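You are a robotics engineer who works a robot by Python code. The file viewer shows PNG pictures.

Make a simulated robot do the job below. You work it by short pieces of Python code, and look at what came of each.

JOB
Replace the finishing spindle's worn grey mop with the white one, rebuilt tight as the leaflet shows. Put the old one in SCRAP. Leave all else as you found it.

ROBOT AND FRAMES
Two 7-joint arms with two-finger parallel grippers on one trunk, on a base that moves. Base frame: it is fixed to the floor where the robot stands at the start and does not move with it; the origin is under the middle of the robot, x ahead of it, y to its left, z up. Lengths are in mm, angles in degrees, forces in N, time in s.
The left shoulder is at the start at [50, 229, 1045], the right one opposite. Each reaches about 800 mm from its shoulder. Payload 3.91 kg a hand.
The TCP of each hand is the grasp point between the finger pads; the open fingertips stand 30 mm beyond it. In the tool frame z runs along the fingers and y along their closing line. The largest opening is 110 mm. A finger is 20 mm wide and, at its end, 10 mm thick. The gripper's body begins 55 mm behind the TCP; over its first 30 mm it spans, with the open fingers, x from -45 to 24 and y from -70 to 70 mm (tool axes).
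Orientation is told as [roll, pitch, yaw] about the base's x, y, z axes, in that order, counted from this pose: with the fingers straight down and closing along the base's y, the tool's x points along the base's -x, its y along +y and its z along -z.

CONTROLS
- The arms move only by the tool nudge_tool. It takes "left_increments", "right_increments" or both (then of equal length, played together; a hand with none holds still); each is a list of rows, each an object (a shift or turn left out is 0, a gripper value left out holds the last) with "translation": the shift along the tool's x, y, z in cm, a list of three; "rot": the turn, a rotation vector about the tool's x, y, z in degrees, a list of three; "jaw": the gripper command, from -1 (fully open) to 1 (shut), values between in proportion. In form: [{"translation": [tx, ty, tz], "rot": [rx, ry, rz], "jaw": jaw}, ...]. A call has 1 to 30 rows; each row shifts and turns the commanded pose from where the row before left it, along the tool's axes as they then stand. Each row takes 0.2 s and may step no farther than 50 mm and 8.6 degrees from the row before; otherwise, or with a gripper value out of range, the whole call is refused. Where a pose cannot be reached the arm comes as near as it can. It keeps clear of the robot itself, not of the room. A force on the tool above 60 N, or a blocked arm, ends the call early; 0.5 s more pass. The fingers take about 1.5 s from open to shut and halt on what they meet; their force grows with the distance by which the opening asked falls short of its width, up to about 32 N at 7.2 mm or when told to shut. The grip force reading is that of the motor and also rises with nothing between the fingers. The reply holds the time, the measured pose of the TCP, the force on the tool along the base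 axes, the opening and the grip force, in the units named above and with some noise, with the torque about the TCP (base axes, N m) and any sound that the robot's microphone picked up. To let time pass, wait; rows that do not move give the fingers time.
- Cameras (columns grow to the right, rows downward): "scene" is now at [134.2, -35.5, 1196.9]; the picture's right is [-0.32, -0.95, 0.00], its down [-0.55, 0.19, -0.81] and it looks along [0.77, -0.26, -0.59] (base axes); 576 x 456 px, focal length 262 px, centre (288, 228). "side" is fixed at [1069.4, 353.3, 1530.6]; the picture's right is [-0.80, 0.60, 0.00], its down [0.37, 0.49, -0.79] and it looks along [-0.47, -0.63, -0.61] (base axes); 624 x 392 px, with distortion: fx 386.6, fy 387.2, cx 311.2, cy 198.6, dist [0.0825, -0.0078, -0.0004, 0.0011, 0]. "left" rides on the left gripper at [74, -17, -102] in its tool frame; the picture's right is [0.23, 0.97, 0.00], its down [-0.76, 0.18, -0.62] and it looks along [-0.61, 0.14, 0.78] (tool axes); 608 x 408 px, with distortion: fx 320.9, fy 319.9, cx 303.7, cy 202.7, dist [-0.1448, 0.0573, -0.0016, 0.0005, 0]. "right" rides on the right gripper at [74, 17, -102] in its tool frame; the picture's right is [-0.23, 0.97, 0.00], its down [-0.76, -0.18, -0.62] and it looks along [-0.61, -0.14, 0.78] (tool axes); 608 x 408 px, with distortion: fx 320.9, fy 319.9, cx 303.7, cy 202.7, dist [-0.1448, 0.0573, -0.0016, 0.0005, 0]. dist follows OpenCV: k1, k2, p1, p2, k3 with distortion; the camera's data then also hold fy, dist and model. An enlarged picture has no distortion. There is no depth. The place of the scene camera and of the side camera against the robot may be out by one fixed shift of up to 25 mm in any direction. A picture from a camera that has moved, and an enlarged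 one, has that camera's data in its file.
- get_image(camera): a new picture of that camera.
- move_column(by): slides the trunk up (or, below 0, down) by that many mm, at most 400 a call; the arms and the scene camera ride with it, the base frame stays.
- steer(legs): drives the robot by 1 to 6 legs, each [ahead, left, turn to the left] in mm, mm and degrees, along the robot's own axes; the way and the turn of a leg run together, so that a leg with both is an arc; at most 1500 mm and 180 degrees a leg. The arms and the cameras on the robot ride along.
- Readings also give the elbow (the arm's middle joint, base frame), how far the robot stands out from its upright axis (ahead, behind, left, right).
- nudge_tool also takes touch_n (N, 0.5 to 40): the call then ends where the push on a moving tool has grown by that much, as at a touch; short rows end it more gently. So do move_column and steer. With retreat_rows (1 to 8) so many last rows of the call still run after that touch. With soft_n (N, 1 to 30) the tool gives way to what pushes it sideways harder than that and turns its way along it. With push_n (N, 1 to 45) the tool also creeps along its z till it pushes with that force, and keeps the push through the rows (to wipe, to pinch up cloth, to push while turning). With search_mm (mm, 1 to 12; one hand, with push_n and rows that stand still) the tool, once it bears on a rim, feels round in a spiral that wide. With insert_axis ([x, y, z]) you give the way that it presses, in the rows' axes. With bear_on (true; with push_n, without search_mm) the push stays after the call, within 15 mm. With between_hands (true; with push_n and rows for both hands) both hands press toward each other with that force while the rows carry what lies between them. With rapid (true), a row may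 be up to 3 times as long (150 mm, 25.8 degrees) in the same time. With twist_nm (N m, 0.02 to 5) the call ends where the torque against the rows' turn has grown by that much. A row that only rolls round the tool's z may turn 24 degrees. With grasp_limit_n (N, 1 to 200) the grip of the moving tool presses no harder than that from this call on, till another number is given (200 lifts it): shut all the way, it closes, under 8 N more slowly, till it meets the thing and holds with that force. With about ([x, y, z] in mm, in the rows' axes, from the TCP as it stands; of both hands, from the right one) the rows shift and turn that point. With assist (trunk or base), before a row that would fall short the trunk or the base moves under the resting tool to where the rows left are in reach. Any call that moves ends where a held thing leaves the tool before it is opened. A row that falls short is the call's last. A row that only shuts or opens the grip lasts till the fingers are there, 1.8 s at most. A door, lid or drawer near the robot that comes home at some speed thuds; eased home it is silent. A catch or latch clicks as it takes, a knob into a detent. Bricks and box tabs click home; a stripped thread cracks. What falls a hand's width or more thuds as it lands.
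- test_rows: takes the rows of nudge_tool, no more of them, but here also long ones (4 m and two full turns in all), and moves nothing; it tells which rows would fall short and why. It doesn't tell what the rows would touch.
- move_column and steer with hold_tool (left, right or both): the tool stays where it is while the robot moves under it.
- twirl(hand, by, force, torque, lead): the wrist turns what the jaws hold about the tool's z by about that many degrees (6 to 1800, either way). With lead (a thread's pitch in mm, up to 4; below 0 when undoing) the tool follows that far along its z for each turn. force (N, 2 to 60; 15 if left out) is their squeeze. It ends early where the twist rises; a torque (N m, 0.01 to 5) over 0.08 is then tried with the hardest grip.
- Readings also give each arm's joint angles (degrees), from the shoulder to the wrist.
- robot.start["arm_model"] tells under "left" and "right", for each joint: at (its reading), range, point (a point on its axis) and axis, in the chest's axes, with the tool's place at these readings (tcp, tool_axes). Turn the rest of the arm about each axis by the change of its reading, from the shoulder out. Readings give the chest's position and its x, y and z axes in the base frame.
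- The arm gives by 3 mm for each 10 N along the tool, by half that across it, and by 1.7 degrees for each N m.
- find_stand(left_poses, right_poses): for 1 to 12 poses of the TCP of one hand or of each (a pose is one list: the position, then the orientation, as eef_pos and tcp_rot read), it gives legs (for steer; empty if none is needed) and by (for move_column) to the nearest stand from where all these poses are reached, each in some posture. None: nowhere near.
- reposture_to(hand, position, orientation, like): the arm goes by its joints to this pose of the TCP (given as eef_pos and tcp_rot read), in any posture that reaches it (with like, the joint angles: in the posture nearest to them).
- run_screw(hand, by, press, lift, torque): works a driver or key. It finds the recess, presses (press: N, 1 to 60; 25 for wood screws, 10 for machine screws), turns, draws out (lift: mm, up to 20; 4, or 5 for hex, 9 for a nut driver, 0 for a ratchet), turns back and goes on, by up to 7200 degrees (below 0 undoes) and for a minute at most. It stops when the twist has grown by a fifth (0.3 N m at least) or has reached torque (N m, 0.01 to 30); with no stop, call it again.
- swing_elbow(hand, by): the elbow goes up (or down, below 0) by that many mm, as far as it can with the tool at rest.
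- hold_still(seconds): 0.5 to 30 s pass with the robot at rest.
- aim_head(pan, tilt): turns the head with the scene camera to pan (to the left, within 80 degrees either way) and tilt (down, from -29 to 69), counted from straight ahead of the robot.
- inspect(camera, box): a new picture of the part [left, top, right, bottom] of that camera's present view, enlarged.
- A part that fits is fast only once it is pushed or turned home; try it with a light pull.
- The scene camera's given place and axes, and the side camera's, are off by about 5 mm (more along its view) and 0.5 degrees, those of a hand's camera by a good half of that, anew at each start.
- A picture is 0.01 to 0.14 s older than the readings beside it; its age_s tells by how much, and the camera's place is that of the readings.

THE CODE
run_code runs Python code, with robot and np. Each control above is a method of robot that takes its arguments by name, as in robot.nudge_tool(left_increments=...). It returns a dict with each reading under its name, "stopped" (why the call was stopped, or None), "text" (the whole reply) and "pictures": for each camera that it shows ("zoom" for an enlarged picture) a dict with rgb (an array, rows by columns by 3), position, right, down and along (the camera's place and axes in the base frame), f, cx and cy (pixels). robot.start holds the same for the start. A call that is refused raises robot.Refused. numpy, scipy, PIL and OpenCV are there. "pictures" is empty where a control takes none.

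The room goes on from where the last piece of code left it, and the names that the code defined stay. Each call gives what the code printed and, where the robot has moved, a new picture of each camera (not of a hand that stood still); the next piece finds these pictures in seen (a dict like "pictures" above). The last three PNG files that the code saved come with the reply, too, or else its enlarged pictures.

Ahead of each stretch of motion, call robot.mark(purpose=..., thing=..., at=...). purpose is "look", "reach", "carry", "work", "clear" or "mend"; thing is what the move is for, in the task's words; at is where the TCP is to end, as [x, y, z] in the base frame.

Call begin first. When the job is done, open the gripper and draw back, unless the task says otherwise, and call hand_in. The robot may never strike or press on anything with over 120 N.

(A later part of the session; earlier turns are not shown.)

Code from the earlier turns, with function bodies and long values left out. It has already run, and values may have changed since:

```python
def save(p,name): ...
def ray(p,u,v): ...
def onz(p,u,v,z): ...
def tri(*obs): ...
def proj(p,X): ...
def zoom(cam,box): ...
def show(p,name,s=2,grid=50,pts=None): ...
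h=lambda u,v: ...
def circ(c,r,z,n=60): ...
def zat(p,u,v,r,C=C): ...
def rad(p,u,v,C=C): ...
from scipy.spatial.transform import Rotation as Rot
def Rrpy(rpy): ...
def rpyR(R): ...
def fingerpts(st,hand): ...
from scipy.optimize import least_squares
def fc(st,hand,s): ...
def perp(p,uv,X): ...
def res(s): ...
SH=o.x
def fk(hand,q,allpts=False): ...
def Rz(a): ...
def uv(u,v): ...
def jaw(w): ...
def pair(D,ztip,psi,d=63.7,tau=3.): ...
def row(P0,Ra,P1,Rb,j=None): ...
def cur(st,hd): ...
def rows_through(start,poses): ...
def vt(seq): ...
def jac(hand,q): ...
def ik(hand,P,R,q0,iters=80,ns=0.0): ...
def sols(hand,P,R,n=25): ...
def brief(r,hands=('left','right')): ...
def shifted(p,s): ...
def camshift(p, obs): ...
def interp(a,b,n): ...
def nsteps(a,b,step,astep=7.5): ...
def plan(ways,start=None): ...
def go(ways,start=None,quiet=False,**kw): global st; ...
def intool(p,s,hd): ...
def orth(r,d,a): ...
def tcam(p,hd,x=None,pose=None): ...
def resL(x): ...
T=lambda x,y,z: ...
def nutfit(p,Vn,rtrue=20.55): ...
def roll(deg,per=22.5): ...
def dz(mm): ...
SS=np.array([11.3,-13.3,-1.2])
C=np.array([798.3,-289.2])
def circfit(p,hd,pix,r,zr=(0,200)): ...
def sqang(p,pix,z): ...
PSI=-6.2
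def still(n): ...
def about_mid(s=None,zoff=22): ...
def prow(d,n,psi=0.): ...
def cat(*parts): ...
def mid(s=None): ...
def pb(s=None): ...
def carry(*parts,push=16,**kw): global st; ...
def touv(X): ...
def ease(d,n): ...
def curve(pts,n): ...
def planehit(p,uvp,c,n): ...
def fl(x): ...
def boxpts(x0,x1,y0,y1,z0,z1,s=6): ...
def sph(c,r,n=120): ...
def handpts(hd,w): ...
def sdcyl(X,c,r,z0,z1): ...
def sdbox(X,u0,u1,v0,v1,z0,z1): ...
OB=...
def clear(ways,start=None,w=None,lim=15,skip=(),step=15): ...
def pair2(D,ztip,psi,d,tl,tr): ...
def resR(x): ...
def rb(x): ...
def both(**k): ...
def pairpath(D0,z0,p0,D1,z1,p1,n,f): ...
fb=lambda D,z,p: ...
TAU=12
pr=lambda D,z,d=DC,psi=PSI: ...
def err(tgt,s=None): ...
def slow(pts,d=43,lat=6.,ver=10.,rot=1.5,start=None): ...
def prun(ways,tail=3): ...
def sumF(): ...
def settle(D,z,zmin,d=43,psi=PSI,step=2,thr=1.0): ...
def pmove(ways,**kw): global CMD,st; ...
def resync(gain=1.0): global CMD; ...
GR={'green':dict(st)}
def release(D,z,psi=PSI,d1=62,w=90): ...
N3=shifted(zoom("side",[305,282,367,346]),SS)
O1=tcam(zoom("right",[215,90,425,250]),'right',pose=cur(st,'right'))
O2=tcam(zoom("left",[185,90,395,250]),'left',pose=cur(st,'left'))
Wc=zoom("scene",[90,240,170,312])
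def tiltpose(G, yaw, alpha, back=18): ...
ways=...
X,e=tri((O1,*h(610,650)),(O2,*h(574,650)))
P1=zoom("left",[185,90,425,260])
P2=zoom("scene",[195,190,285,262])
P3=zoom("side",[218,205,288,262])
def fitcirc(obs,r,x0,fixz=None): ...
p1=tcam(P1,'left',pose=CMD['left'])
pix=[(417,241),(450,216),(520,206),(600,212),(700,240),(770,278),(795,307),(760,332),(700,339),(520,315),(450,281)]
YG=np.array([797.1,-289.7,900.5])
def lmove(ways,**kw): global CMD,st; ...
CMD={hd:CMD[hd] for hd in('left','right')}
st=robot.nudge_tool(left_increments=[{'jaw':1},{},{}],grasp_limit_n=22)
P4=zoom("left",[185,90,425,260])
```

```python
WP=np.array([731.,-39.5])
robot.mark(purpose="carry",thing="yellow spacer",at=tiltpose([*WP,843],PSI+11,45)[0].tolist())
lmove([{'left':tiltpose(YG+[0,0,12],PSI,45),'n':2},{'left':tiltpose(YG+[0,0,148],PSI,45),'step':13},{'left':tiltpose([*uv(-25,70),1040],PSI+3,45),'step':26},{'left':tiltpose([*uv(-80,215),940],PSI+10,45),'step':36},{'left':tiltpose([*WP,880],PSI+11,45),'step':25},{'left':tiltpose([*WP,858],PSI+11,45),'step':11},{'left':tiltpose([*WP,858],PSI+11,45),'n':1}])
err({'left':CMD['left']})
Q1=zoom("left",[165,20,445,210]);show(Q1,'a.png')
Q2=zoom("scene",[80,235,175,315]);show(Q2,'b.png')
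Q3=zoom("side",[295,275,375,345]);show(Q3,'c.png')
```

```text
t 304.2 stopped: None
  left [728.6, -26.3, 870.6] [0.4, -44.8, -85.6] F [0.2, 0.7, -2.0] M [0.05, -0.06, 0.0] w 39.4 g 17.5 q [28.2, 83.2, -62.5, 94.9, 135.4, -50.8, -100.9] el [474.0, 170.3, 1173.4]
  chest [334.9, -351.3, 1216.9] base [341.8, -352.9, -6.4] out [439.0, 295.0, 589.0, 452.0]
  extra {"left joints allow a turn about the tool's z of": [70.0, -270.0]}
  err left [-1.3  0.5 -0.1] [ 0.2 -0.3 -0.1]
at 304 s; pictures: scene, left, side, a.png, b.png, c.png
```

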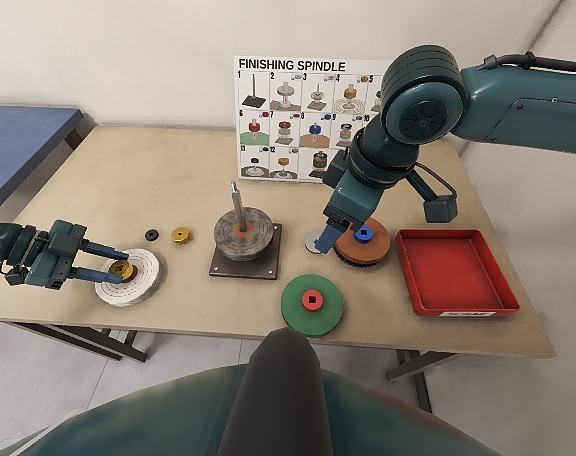

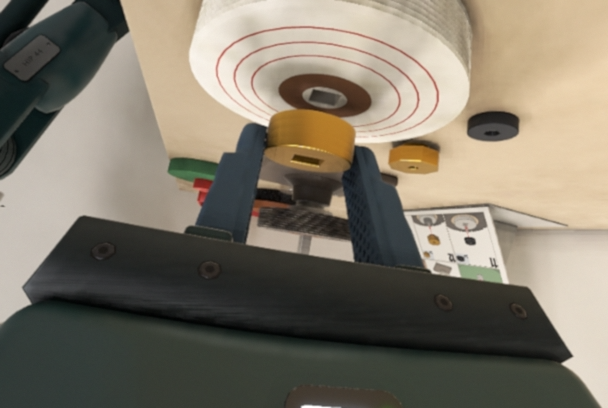

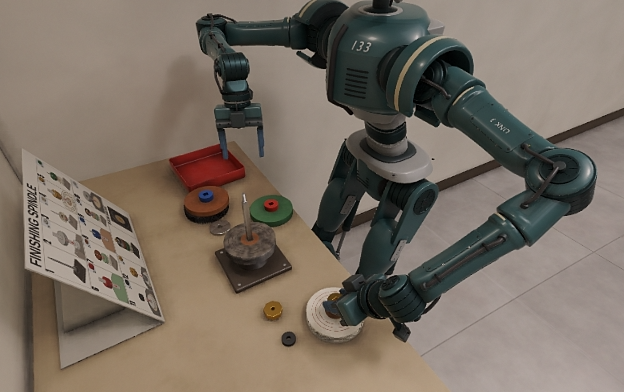

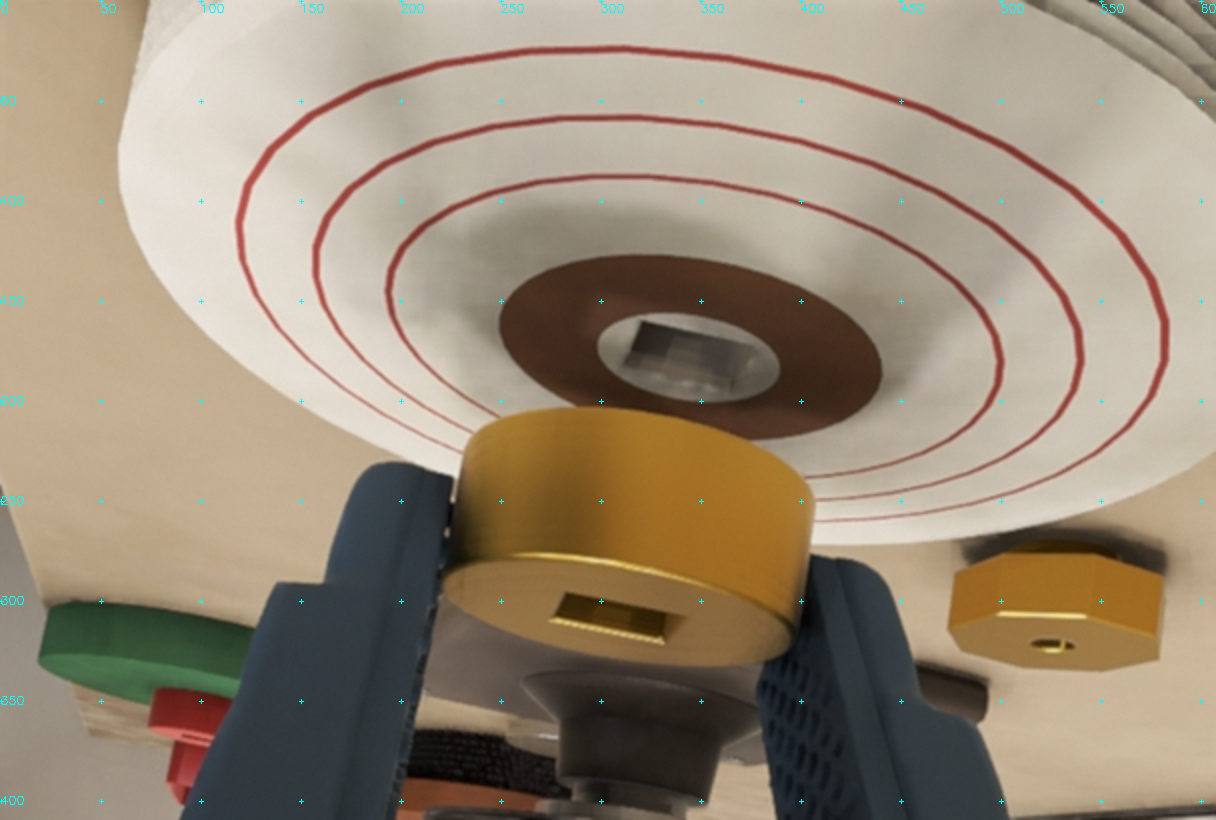

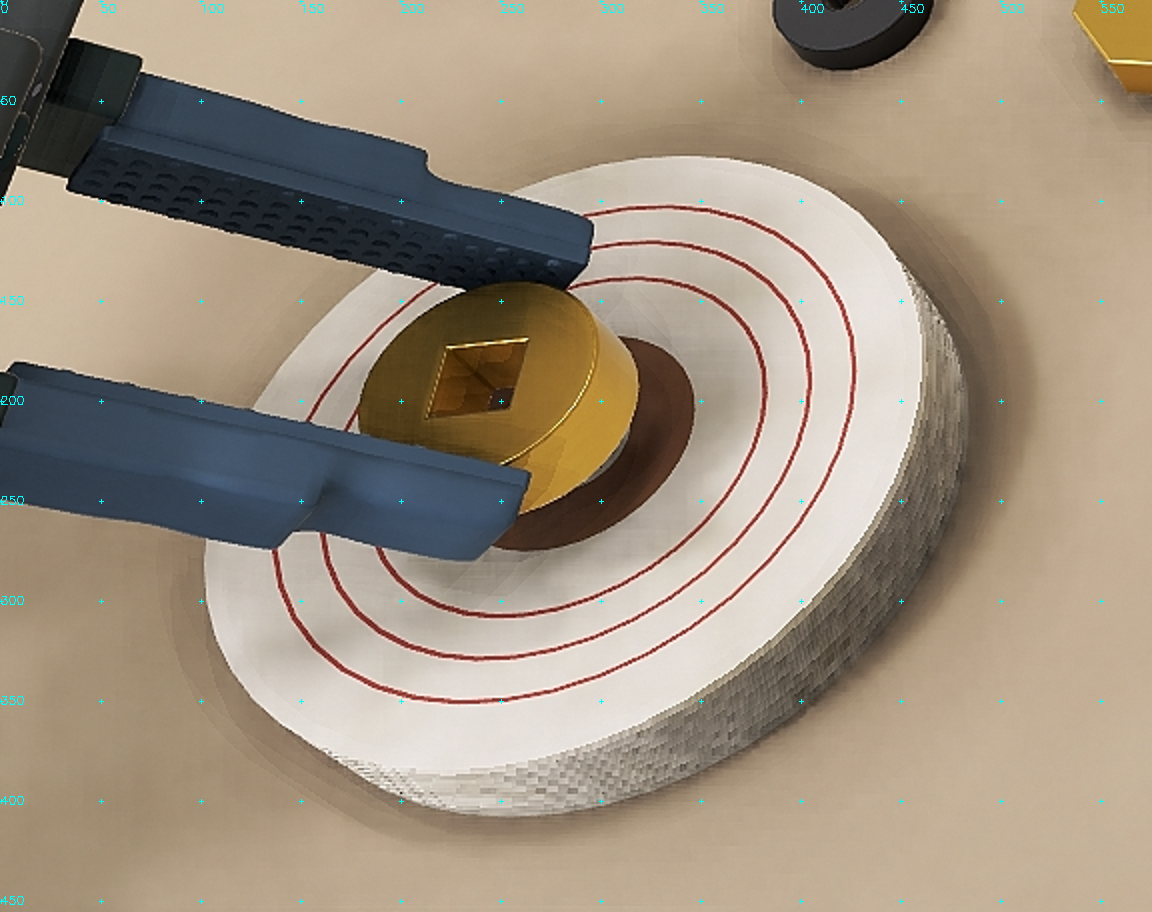

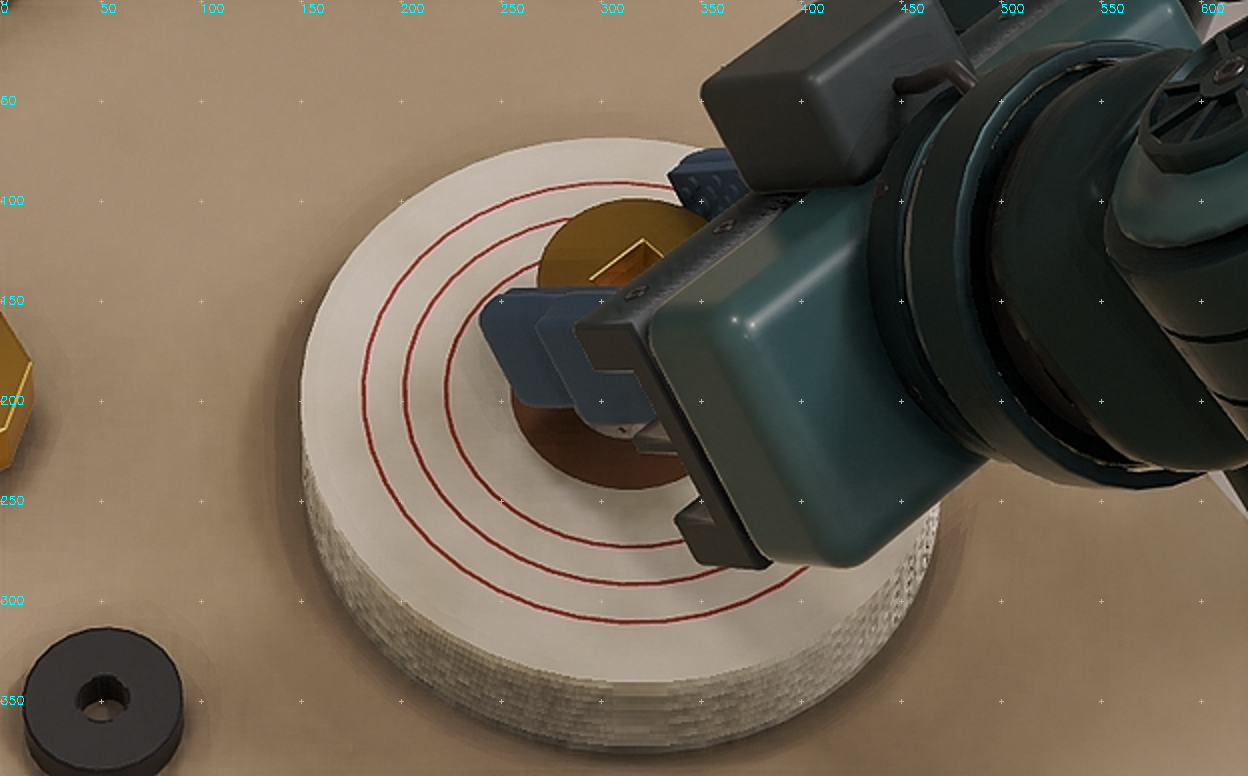

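```python
wc=onz(N3,*h(611.7,345),825.3)
print('rings',[np.linalg.norm(onz(N3,*h(u,v),825.3)-wc).round(1) for u,v in[(417,340),(807,355),(612,185),(612,513),(326,340),(898,360),(259,345),(966,370),(488,343),(736,347)]])
q1=tcam(Q1,'left',pose=CMD['left']);q2=shifted(Q2,SH)
print('left cam ring',fitcirc([(q1,[(389,290),(450,212),(620,176),(800,203),(940,270),(1000,360),(950,440),(830,476),(480,403)])],34.5,[*WP,825]),fitcirc([(q1,[(239,225),(330,112),(600,49),(900,100),(1100,215),(1166,330),(1080,465),(850,520),(400,425)])],50.3,[*WP,825]))
print('left cam spacer',fitcirc([(q1,[(440,582),(480,560),(550,554),(650,566),(740,592),(795,628),(760,660),(680,664),(560,648),(480,616)])],19.7,[*WP,856]))
wS,e=fitcirc([(q2,[(853,365),(800,250),(660,207),(700,625),(810,500),(470,702),(330,660),(275,560),(380,335)])],50.3,[*WP,825],fixz=825.3);print('scene white',wS,e)
for zw in (824,825.3,826.5):
    Wl=onz(q1,*h(688,355),zw);wS,_=fitcirc([(q2,[(853,365),(800,250),(660,207),(700,625),(810,500),(470,702),(330,660),(275,560),(380,335)])],50.3,[*WP,825],fixz=825.3);wS[2]=825.3
    q2s=shifted(q2,Wl-wS);q3s=shifted(shifted(Q3,SS),Wl-wc)
    X,e=tri((q1,*h(616,618)),(q2s,*h(477.5,378.5)));print(zw,Wl.round(1),X,e,'offset',(Wl-X).round(1),'side corner',(onz(q3s,*h(643,239),X[2])-X).round(1))
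print(sqang(q2s,[(446,347),(528,339),(510,409),(426,419)],X[2]),sqang(q1,[(566,593),(684,616),(664,643),(550,620)],X[2]),sqang(q1,[(641,320),(757,347),(735,390),(621,364)],826))
```

```text
rings [np.float64(34.1), np.float64(34.1), np.float64(34.5), np.float64(33.9), np.float64(50.0), np.float64(49.9), np.float64(61.7), np.float64(61.7), np.float64(21.6), np.float64(21.7)]
left cam ring (array([734.9, -42.9, 823.1]), np.float64(0.17)) (array([734.6, -41.9, 823.7]), np.float64(0.39))
left cam spacer (array([731.1, -40.3, 855. ]), np.float64(0.38))
scene white [728.  -36.5 825. ] 0.91
824 [733.9 -39.9 824. ] [730.8 -39.8 855.5] [0.1, 0.1] offset [  3.1  -0.1 -31.5] side corner [-6.3 -7.8  0. ]
825.3 [733.3 -37.2 825.3] [730.3 -36.9 856.3] [0.3, 0.3] offset [  3.   -0.3 -31. ] side corner [-6.7 -8.4 -0. ]
826.5 [732.7 -34.8 826.5] [729.8 -34.3 857.1] [0.4, 0.4] offset [  2.9  -0.5 -30.6] side corner [-7.  -8.8  0. ]
(array([730.3, -34.1, 857.1]), 5.2, np.float64(14.3)) (array([729.4, -33.8, 857.1]), 5.9, np.float64(12.3)) (array([733. , -36.1, 826. ]), 5.6, np.float64(12.1))
at 304 s; pictures: none, as the robot has not moved
```

```python
W2=WP+[3.0,-0.2]
lmove([{'left':tiltpose([*W2,849],PSI+11,45),'n':2},{'left':tiltpose([*W2,837],PSI+11,45),'n':10}],touch_n=3.5)
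Q2=zoom("scene",[100,250,160,298]);show(Q2,'b.png')
Q1=zoom("left",[165,60,445,210]);show(Q1,'a.png')
```

```text
t 306.8 stopped: stopped in row 10 (left hand): the force on the tool changed by as much as was asked; the commanded pose now lies on the row's line, as far along as the tool got
  left [734.4, -25.9, 855.8] [0.3, -44.7, -85.6] F [-0.8, 1.0, 0.3] M [0.02, 0.03, -0.01] w 39.4 g 17.0 q [32.9, 81.1, -68.6, 91.9, 136.2, -50.5, -102.8] el [484.8, 168.1, 1168.1]
  chest [335.1, -351.6, 1216.1] base [341.8, -352.9, -6.4] out [439.0, 295.0, 587.0, 452.0]
  extra {"left joints allow a turn about the tool's z of": [70.0, -280.0], 'stopped in row 10 (left hand)': "the force on the tool changed by as much as was asked; the commanded pose now lies on the row's line, as far along as the tool got"}
at 307 s; pictures: scene, left, side, b.png, a.png
```

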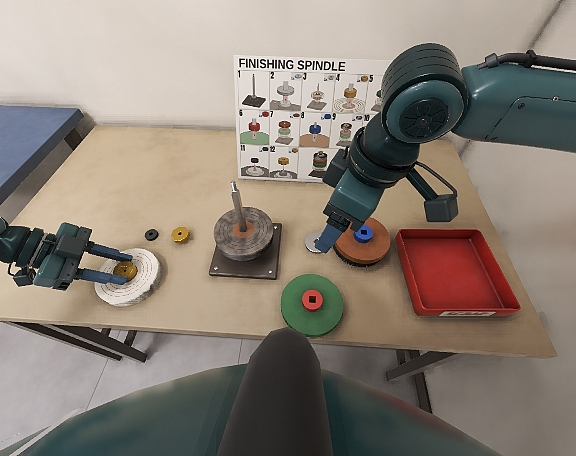

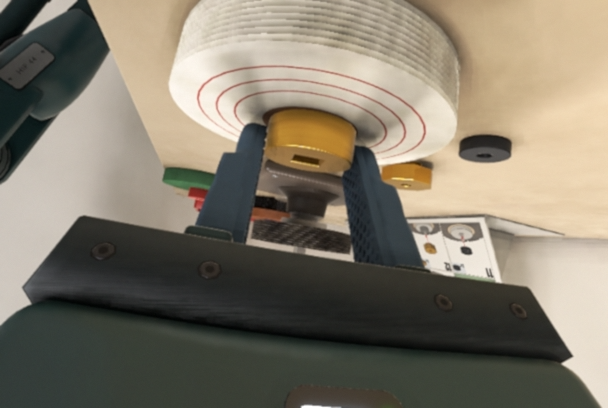

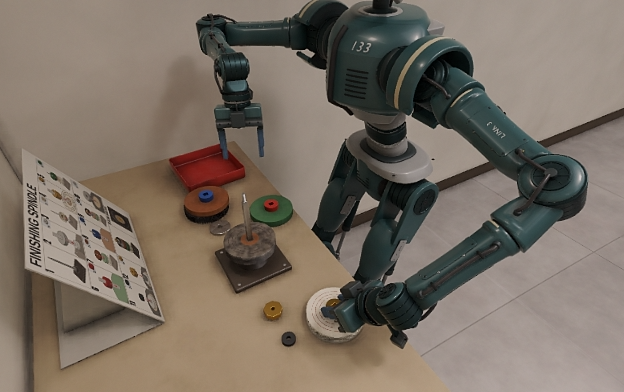

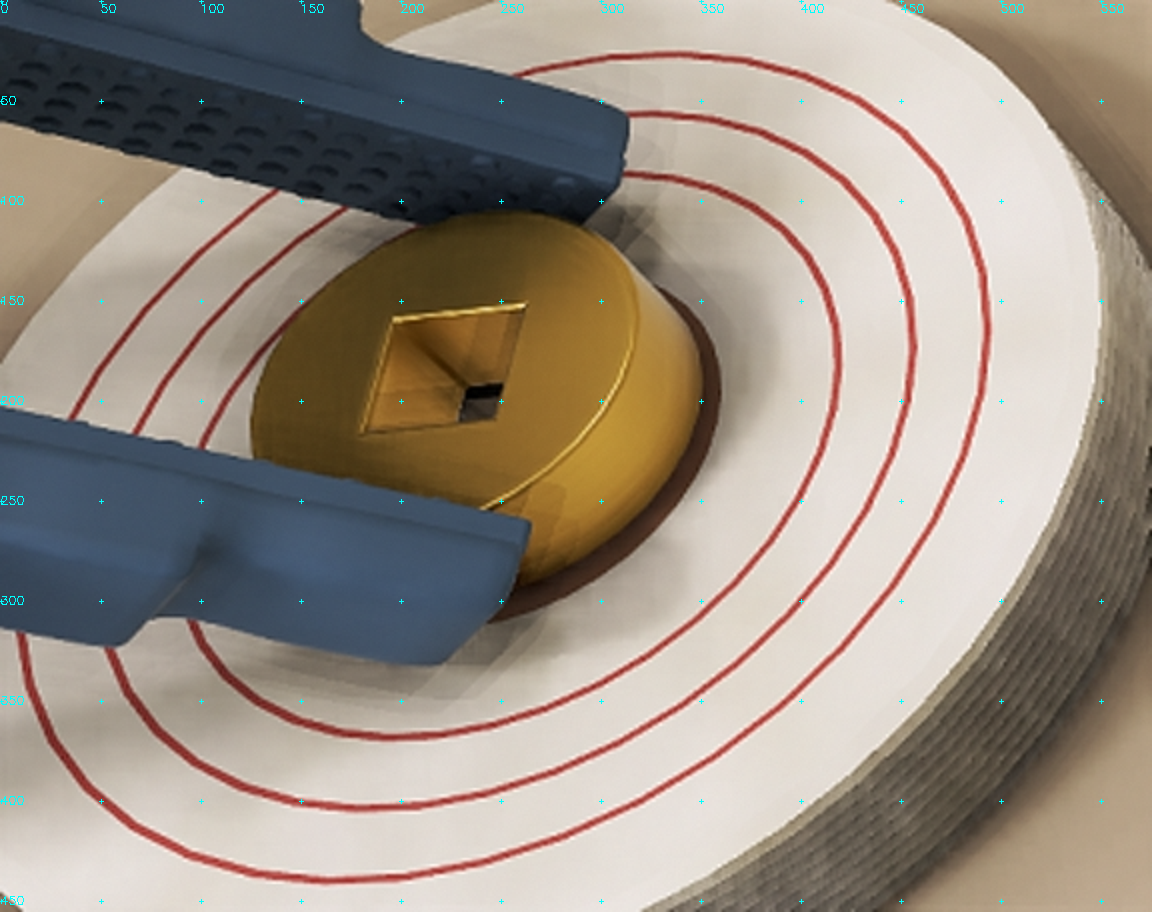

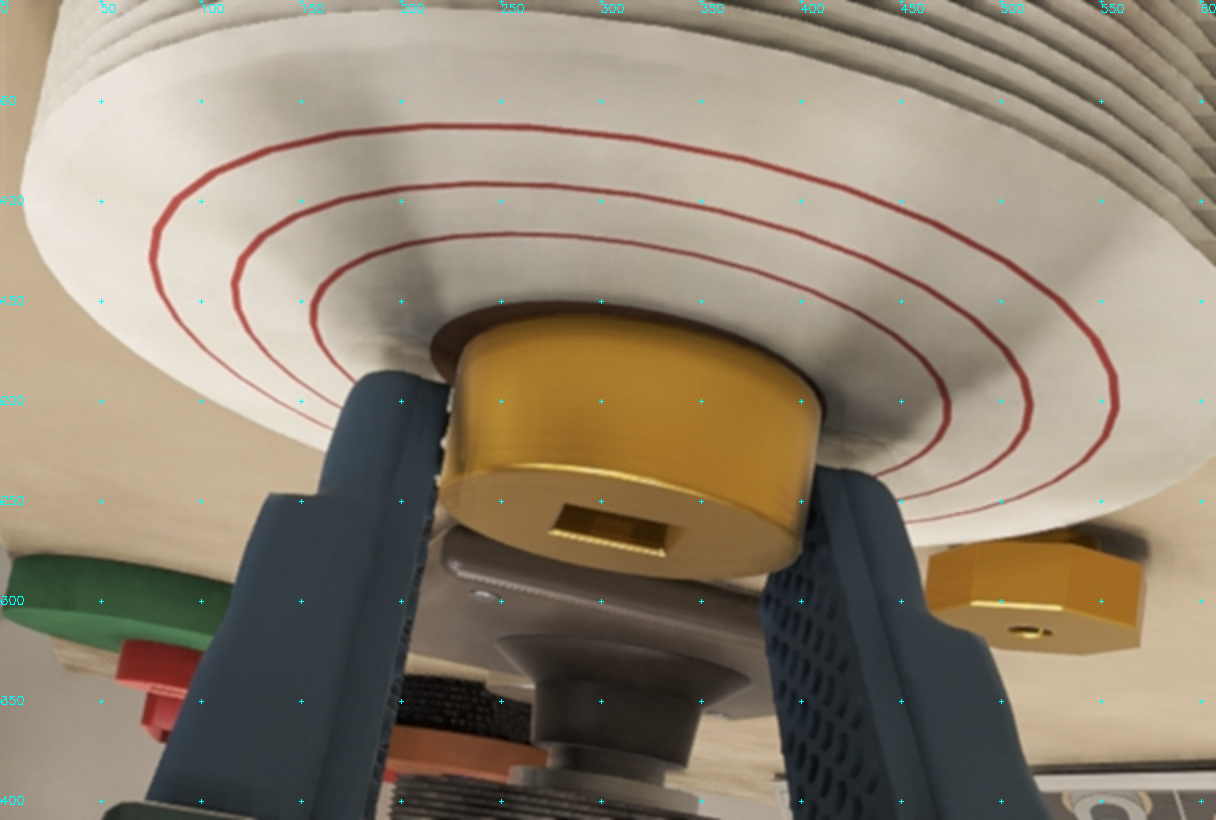

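```python
st=robot.nudge_tool(left_increments=[{'translation':[0,-0.14,0]},{},{}]);brief(st,['left'])
Q1=zoom("left",[165,60,445,210]);show(Q1,'a.png')
Q2=zoom("scene",[100,250,160,298]);show(Q2,'b.png')
```

```text
t 307.5 stopped: None
  left [731.6, -27.0, 856.3] [0.4, -44.7, -85.5] F [-0.2, -0.2, -1.7] M [0.03, -0.03, 0.0] w 39.4 g 17.0 q [32.7, 81.4, -68.6, 92.6, 136.3, -50.0, -102.7] el [483.2, 168.2, 1162.3]
  chest [335.2, -351.5, 1216.1] base [341.8, -352.9, -6.4] out [439.0, 295.0, 587.0, 452.0]
  extra {'left_mean force': [-0.18, -0.22, -1.33], 'right_mean force': [0.28, -0.15, 0.25], "left joints allow a turn about the tool's z of": [70.0, -280.0]}
at 308 s; pictures: scene, side, a.png, b.png
```

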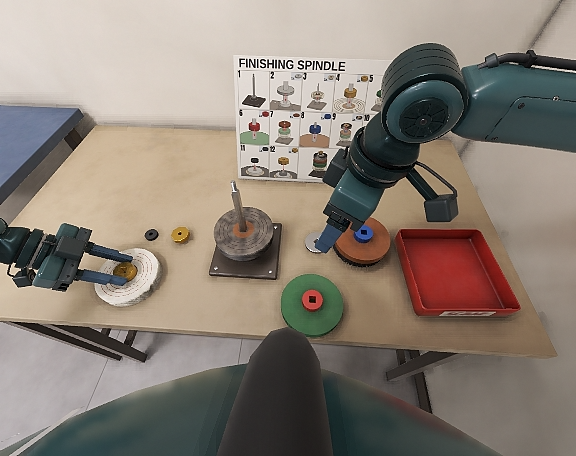

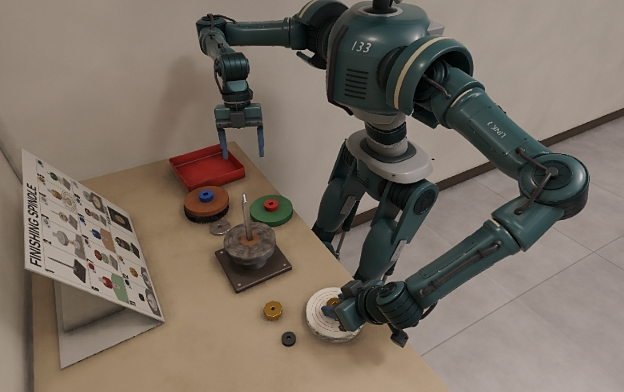

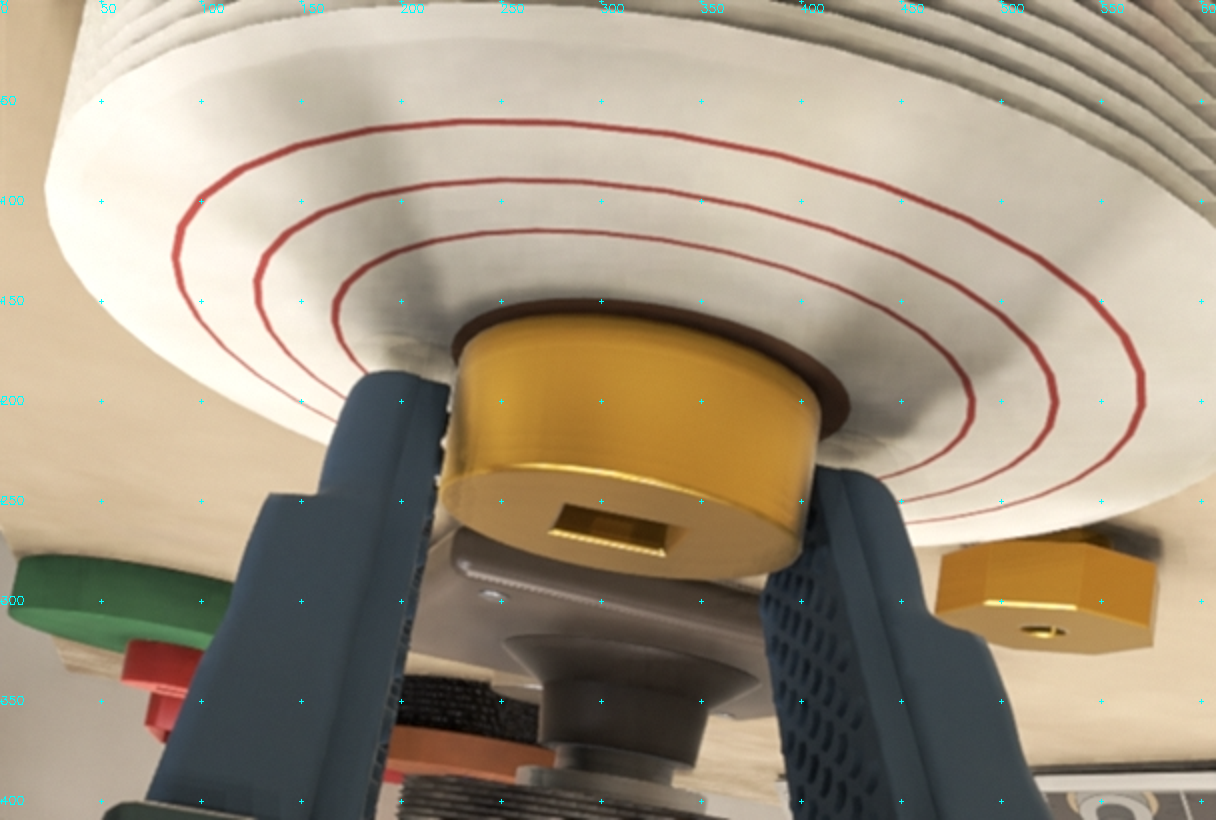

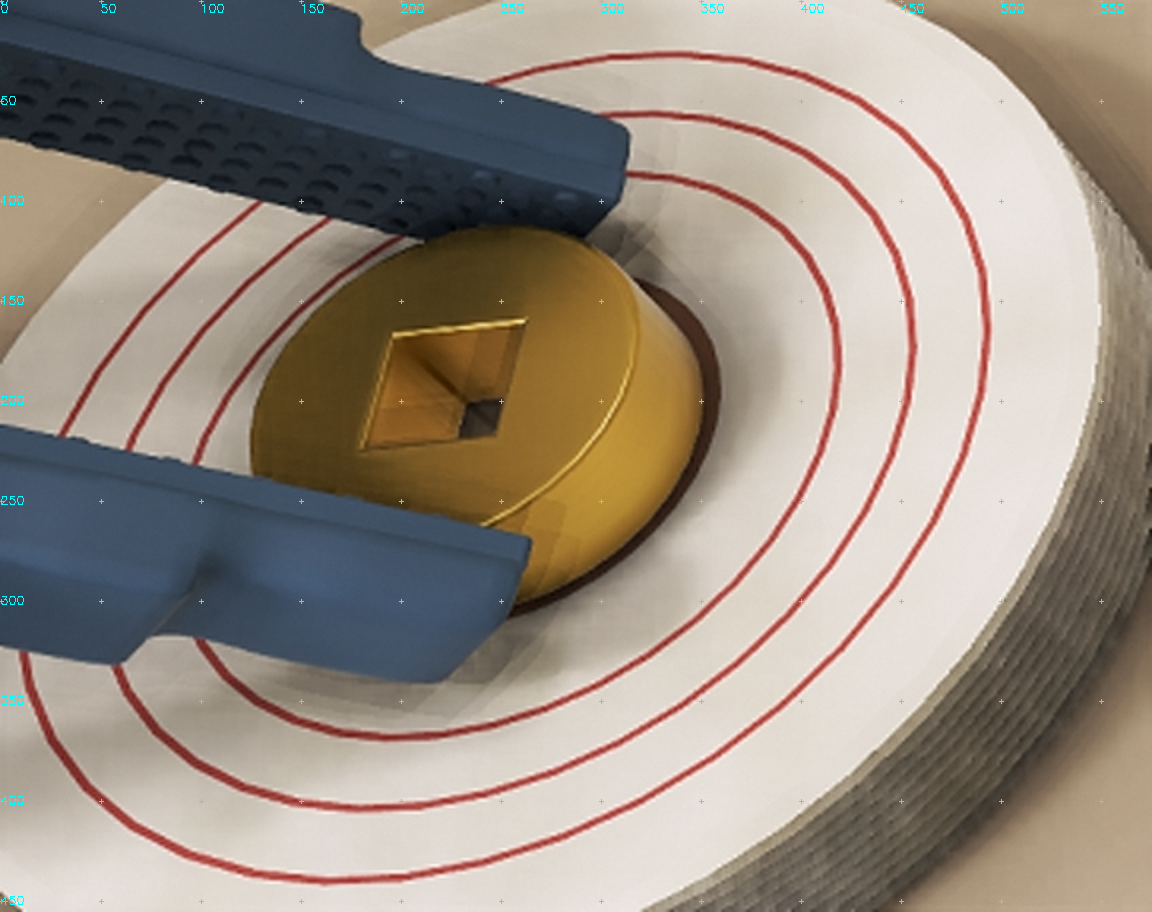

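```python
P,R=cur(st,'left');d=R.T@np.array([0,0,-0.6])+[0,0.9,0]
st=robot.nudge_tool(left_increments=[{'translation':(d/10).tolist()},{},{}]);brief(st,['left'])
robot.mark(purpose="clear",thing="yellow spacer",at=[*WP,900])
st=robot.nudge_tool(left_increments=[{'jaw':jaw(54)}],grasp_limit_n=200);brief(st,['left'])
Q1=zoom("left",[165,60,445,210]);show(Q1,'a.png')
Q2=zoom("scene",[100,250,160,298]);show(Q2,'b.png')
```

```text
t 308.2 stopped: None
  left [733.0, -24.5, 855.7] [0.3, -44.9, -85.6] F [0.3, 0.2, -0.8] M [-0.04, 0.0, -0.02] w 39.4 g 17.4 q [32.8, 81.1, -68.5, 92.1, 136.3, -50.4, -102.8] el [486.0, 168.1, 1165.3]
  chest [335.1, -351.5, 1216.1] base [341.8, -352.9, -6.4] out [439.0, 295.0, 587.0, 452.0]
  extra {'left_mean force': [-0.68, 0.49, -0.62], 'right_mean force': [0.36, 0.33, -0.11], "left joints allow a turn about the tool's z of": [70.0, -280.0]}
t 308.8 stopped: None
  left [733.2, -24.5, 855.8] [0.3, -44.9, -85.6] F [0.1, 0.3, -0.2] M [0.0, 0.0, 0.04] w 54.5 g 0.0 q [32.8, 81.1, -68.5, 92.0, 136.3, -50.4, -102.8] el [486.0, 168.1, 1165.3]
  chest [335.1, -351.6, 1216.1] base [341.8, -352.9, -6.4] out [439.0, 295.0, 587.0, 452.0]
  extra {'left_mean force': [-0.3, 0.15, 0.07], 'right_mean force': [0.33, -0.85, -0.23], "left joints allow a turn about the tool's z of": [70.0, -280.0]}
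at 309 s; pictures: scene, left, side, a.png, b.png
```

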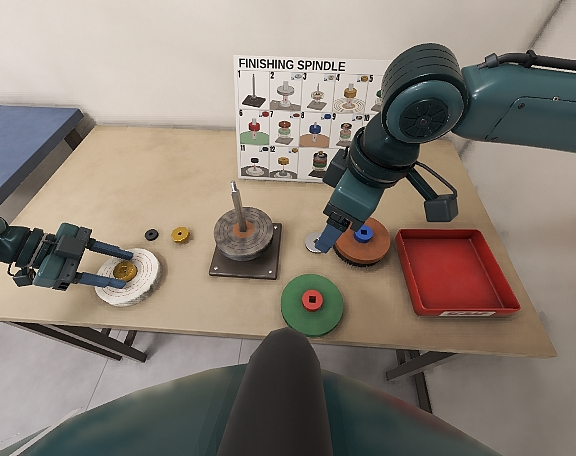

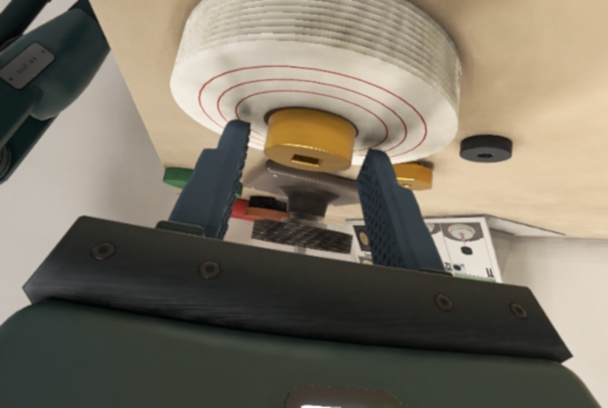

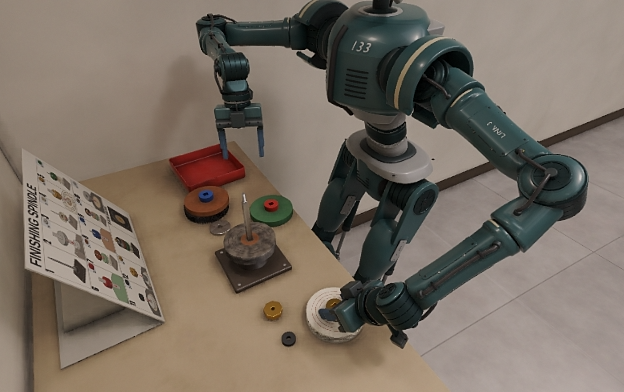

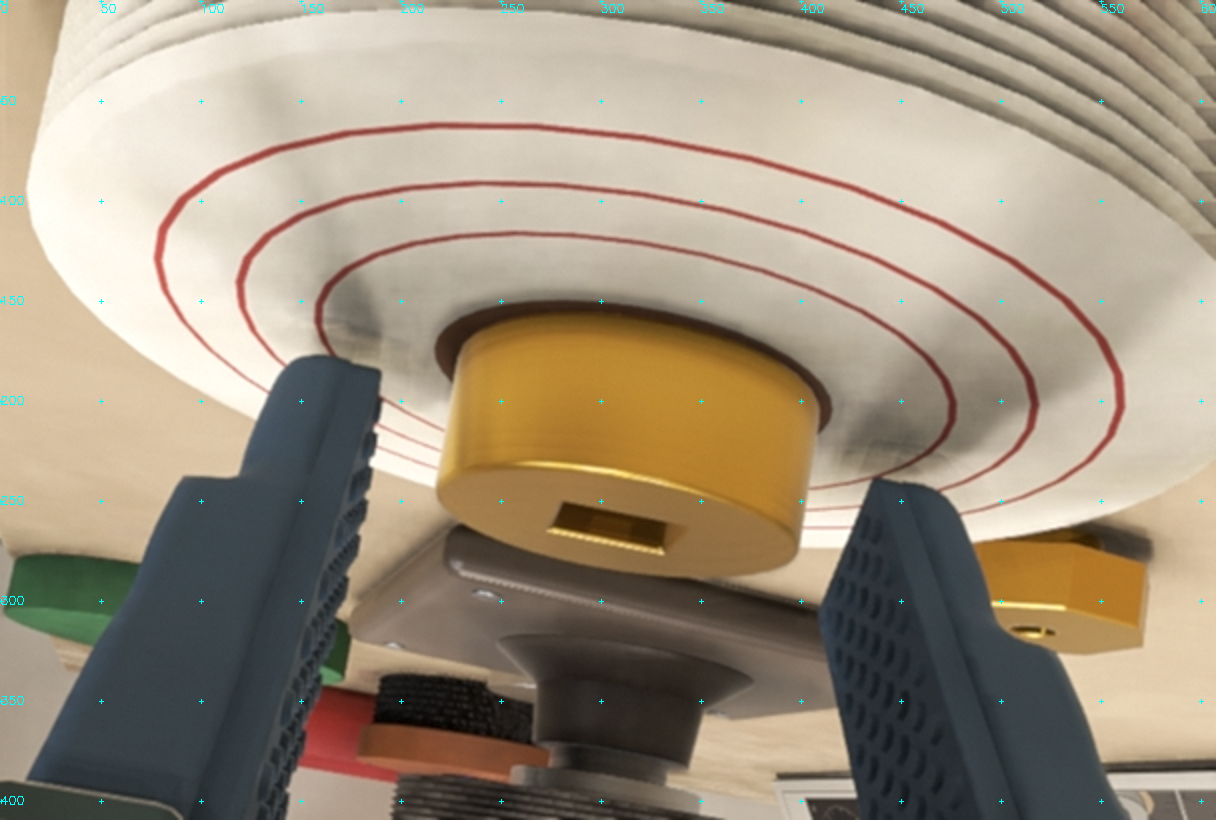

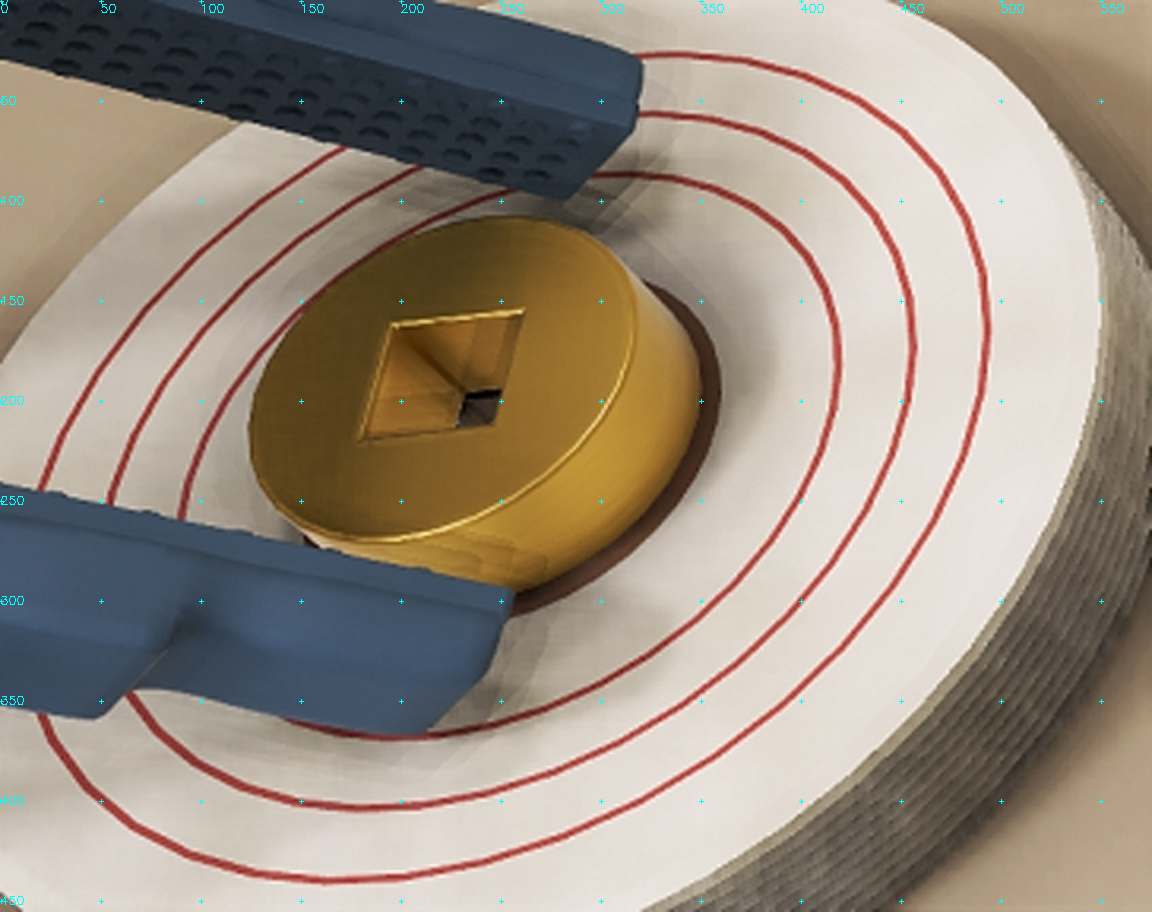

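```python
CMD['left']=(cur(st,'left')[0]*0.5+0.5*np.array([732.6,-25.6,855.9]),cur(st,'left')[1])
OB['white']=lambda X:np.minimum(sdcyl(X,W2,62.5,800,825),sdcyl(X,W2,20,800,841))
OB['spacer']=lambda X:X[:,0]*0+99;OB['stack']=lambda X:sdcyl(X,C,62.5,860,884)
PG=PSI-33
P,R=CMD['left']
g=pr(C,935,80,PG)
ways=[{'left':(P+[0,6,34],R),'step':17},{'left':pair(uv(-20,190),930,PSI-10,0,28)['left'],'right':pair(uv(-65,-130),975,PG+3,0,TAU)['right'],'step':30,'w':{'left':80,'right':80}},{**g,'step':28},{**pr(C,895,67,PG),'step':14}]
print(clear(ways+[pr(C,872,65,PG),pr(C,872,57,PG),pr(C,1045,57,PG)],CMD,lim=20))
a=plan(ways+[{**pr(C,872,65,PG),'n':1}],CMD);print(len(a['left_increments']))
robot.mark(purpose="reach",thing="worn grey mop",at=[*C,902])
pmove(ways);err(CMD)
```

```text
{('left', 'finger', 'white'): (6.9, 0), ('left', 'finger', 'stack'): (-0.6, 5), ('right', 'finger', 'stack'): (-0.6, 5)}
18
t 312.6 None mid [ 798.4 -288.1  923.3] sep 145.1 psi -40.8 dz -1.4 sumF [-0.2  0.9 -0.4] Fl [0.  0.7 0.1] Fr [-0.2  0.2 -0.5] rot [-0.1, -11.9, -129.0] [0.6, -11.8, 51.0] M [0.01, 0.0, -0.01] [0.03, -0.02, 0.02] out [567.0, 295.0, 473.0, 327.0] chest z 1215.6 {}
   w 80.3 80.4 el [663.3, 16.7, 1118.2] [652.2, -661.3, 1151.8]
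  err left [ 1.2 -0.8 -1.7] [0.1 0.  0.2]
  err right [-1.   3.  -0.3] [0.2 0.6 0.3]
at 313 s; pictures: scene, right, left, side
```

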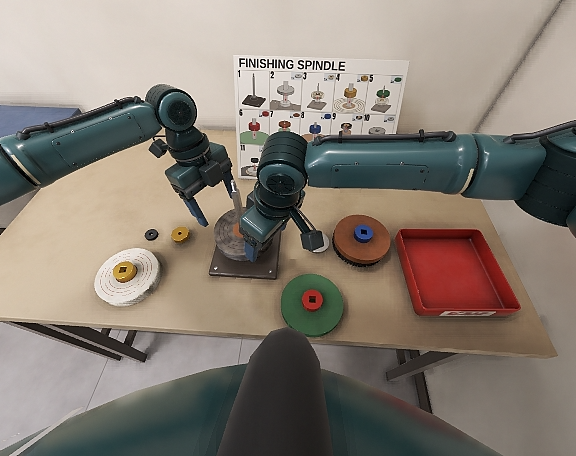

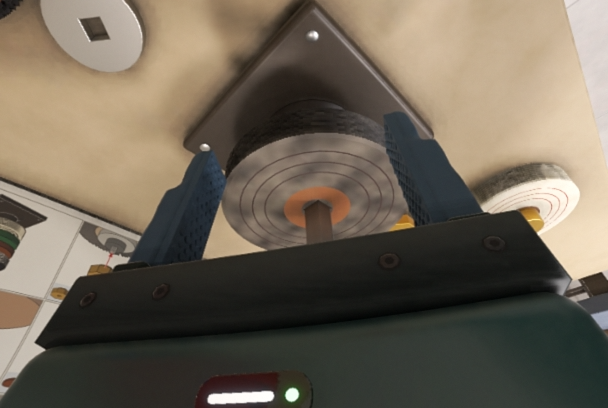

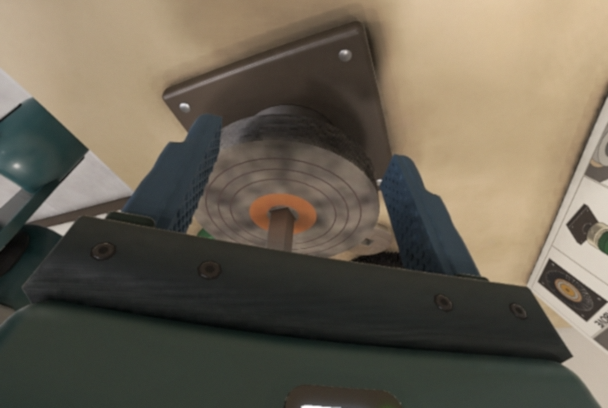

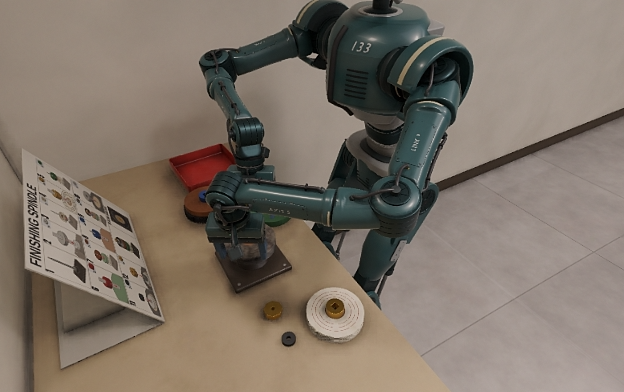

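```python
def resync(gain=1.0,rg=0.6):
    global CMD
    N={}
    for hd in('left','right'):
        P,R=cur(st,hd);rv=Rot.from_matrix(R@CMD[hd][1].T).as_rotvec()
        N[hd]=(CMD[hd][0]+gain*(P-CMD[hd][0]),Rot.from_rotvec(rg*rv).as_matrix()@CMD[hd][1])
    CMD=N
resync(0.65)
pmove([{**pr(C,872,65,PG),'step':8},{**pr(C,872,58,PG),'n':3},{**pr(C,872,43,PG),'n':5},{**pr(C,872,43,PG),'n':3}])
GR['grey']=dict(st);L1=zoom("right",[195,100,435,262])
try:
    st=robot.steer(legs=[[0,0,0]]);pb()
except robot.Refused as ex: print('refused',ex)
```

```text
t 315.5 None mid [ 796.9 -290.6  902. ] sep 116.3 psi -38.3 dz -1.3 sumF [ -7.6 -12.5   9.4] Fl [10.62 10.76 -0.13] Fr [-18.23 -23.27   9.52] rot [0.0, -10.9, -129.4] [-0.1, -9.6, 51.6] M [0.3, -0.35, -0.34] [-0.52, 0.43, 0.42] out [555.0, 295.0, 466.0, 312.0] chest z 1215.4 {}
   w 92.7 80.9 el [665.8, 14.6, 1104.3] [655.5, -643.5, 1139.5]
t 316.0 None mid [ 796.8 -290.6  902. ] sep 116.2 psi -38.2 dz -1.2 sumF [ -6.6 -13.5  10. ] Fl [11.  10.3  0.6] Fr [-17.6 -23.8   9.4] rot [0.0, -10.9, -129.4] [-0.1, -9.6, 51.6] M [0.3, -0.33, -0.34] [-0.57, 0.48, 0.4] out [555.0, 295.0, 466.0, 312.0] chest z 1215.5 {}
at 316 s; pictures: scene, right, left, side, 238_zoom.png
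```

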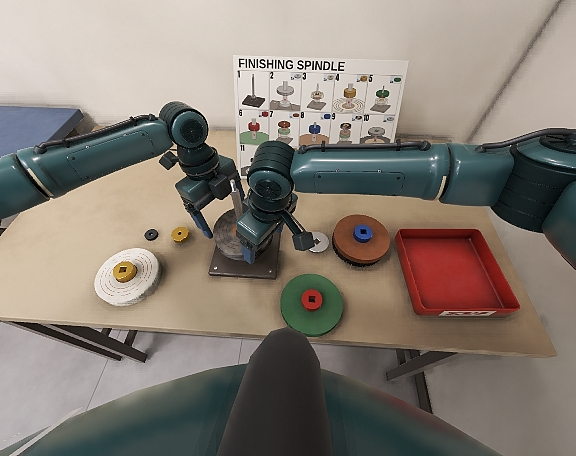

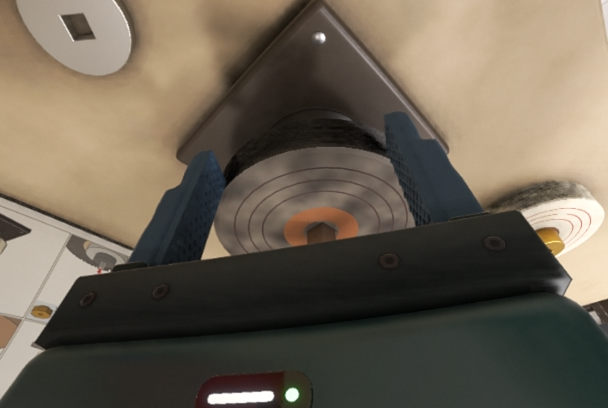

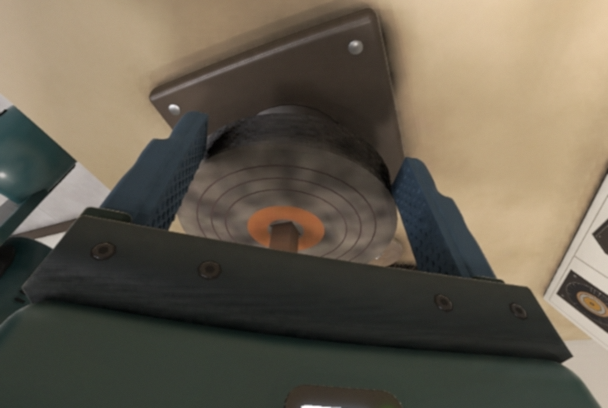

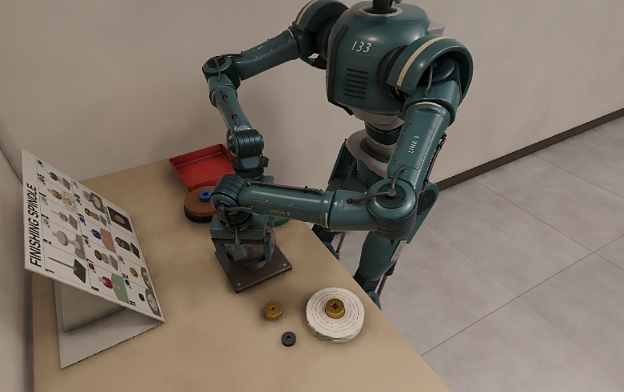

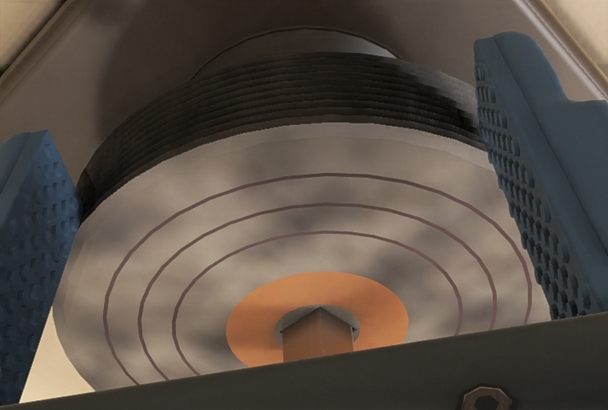

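```python
print(st['left_grip_force'],st['right_grip_force'],st['left_gripper_width'])
R1=zoom("left",[145,90,445,280]);show(R1,'a.png',grid=0)
R2=zoom("side",[205,205,290,275]);show(R2,'b.png',grid=0)
R3=zoom("scene",[180,185,300,275]);show(R3,'c.png',grid=0)
```

```text
32.2 3.3 92.7
at 316 s; pictures: a.png, b.png, c.png
```

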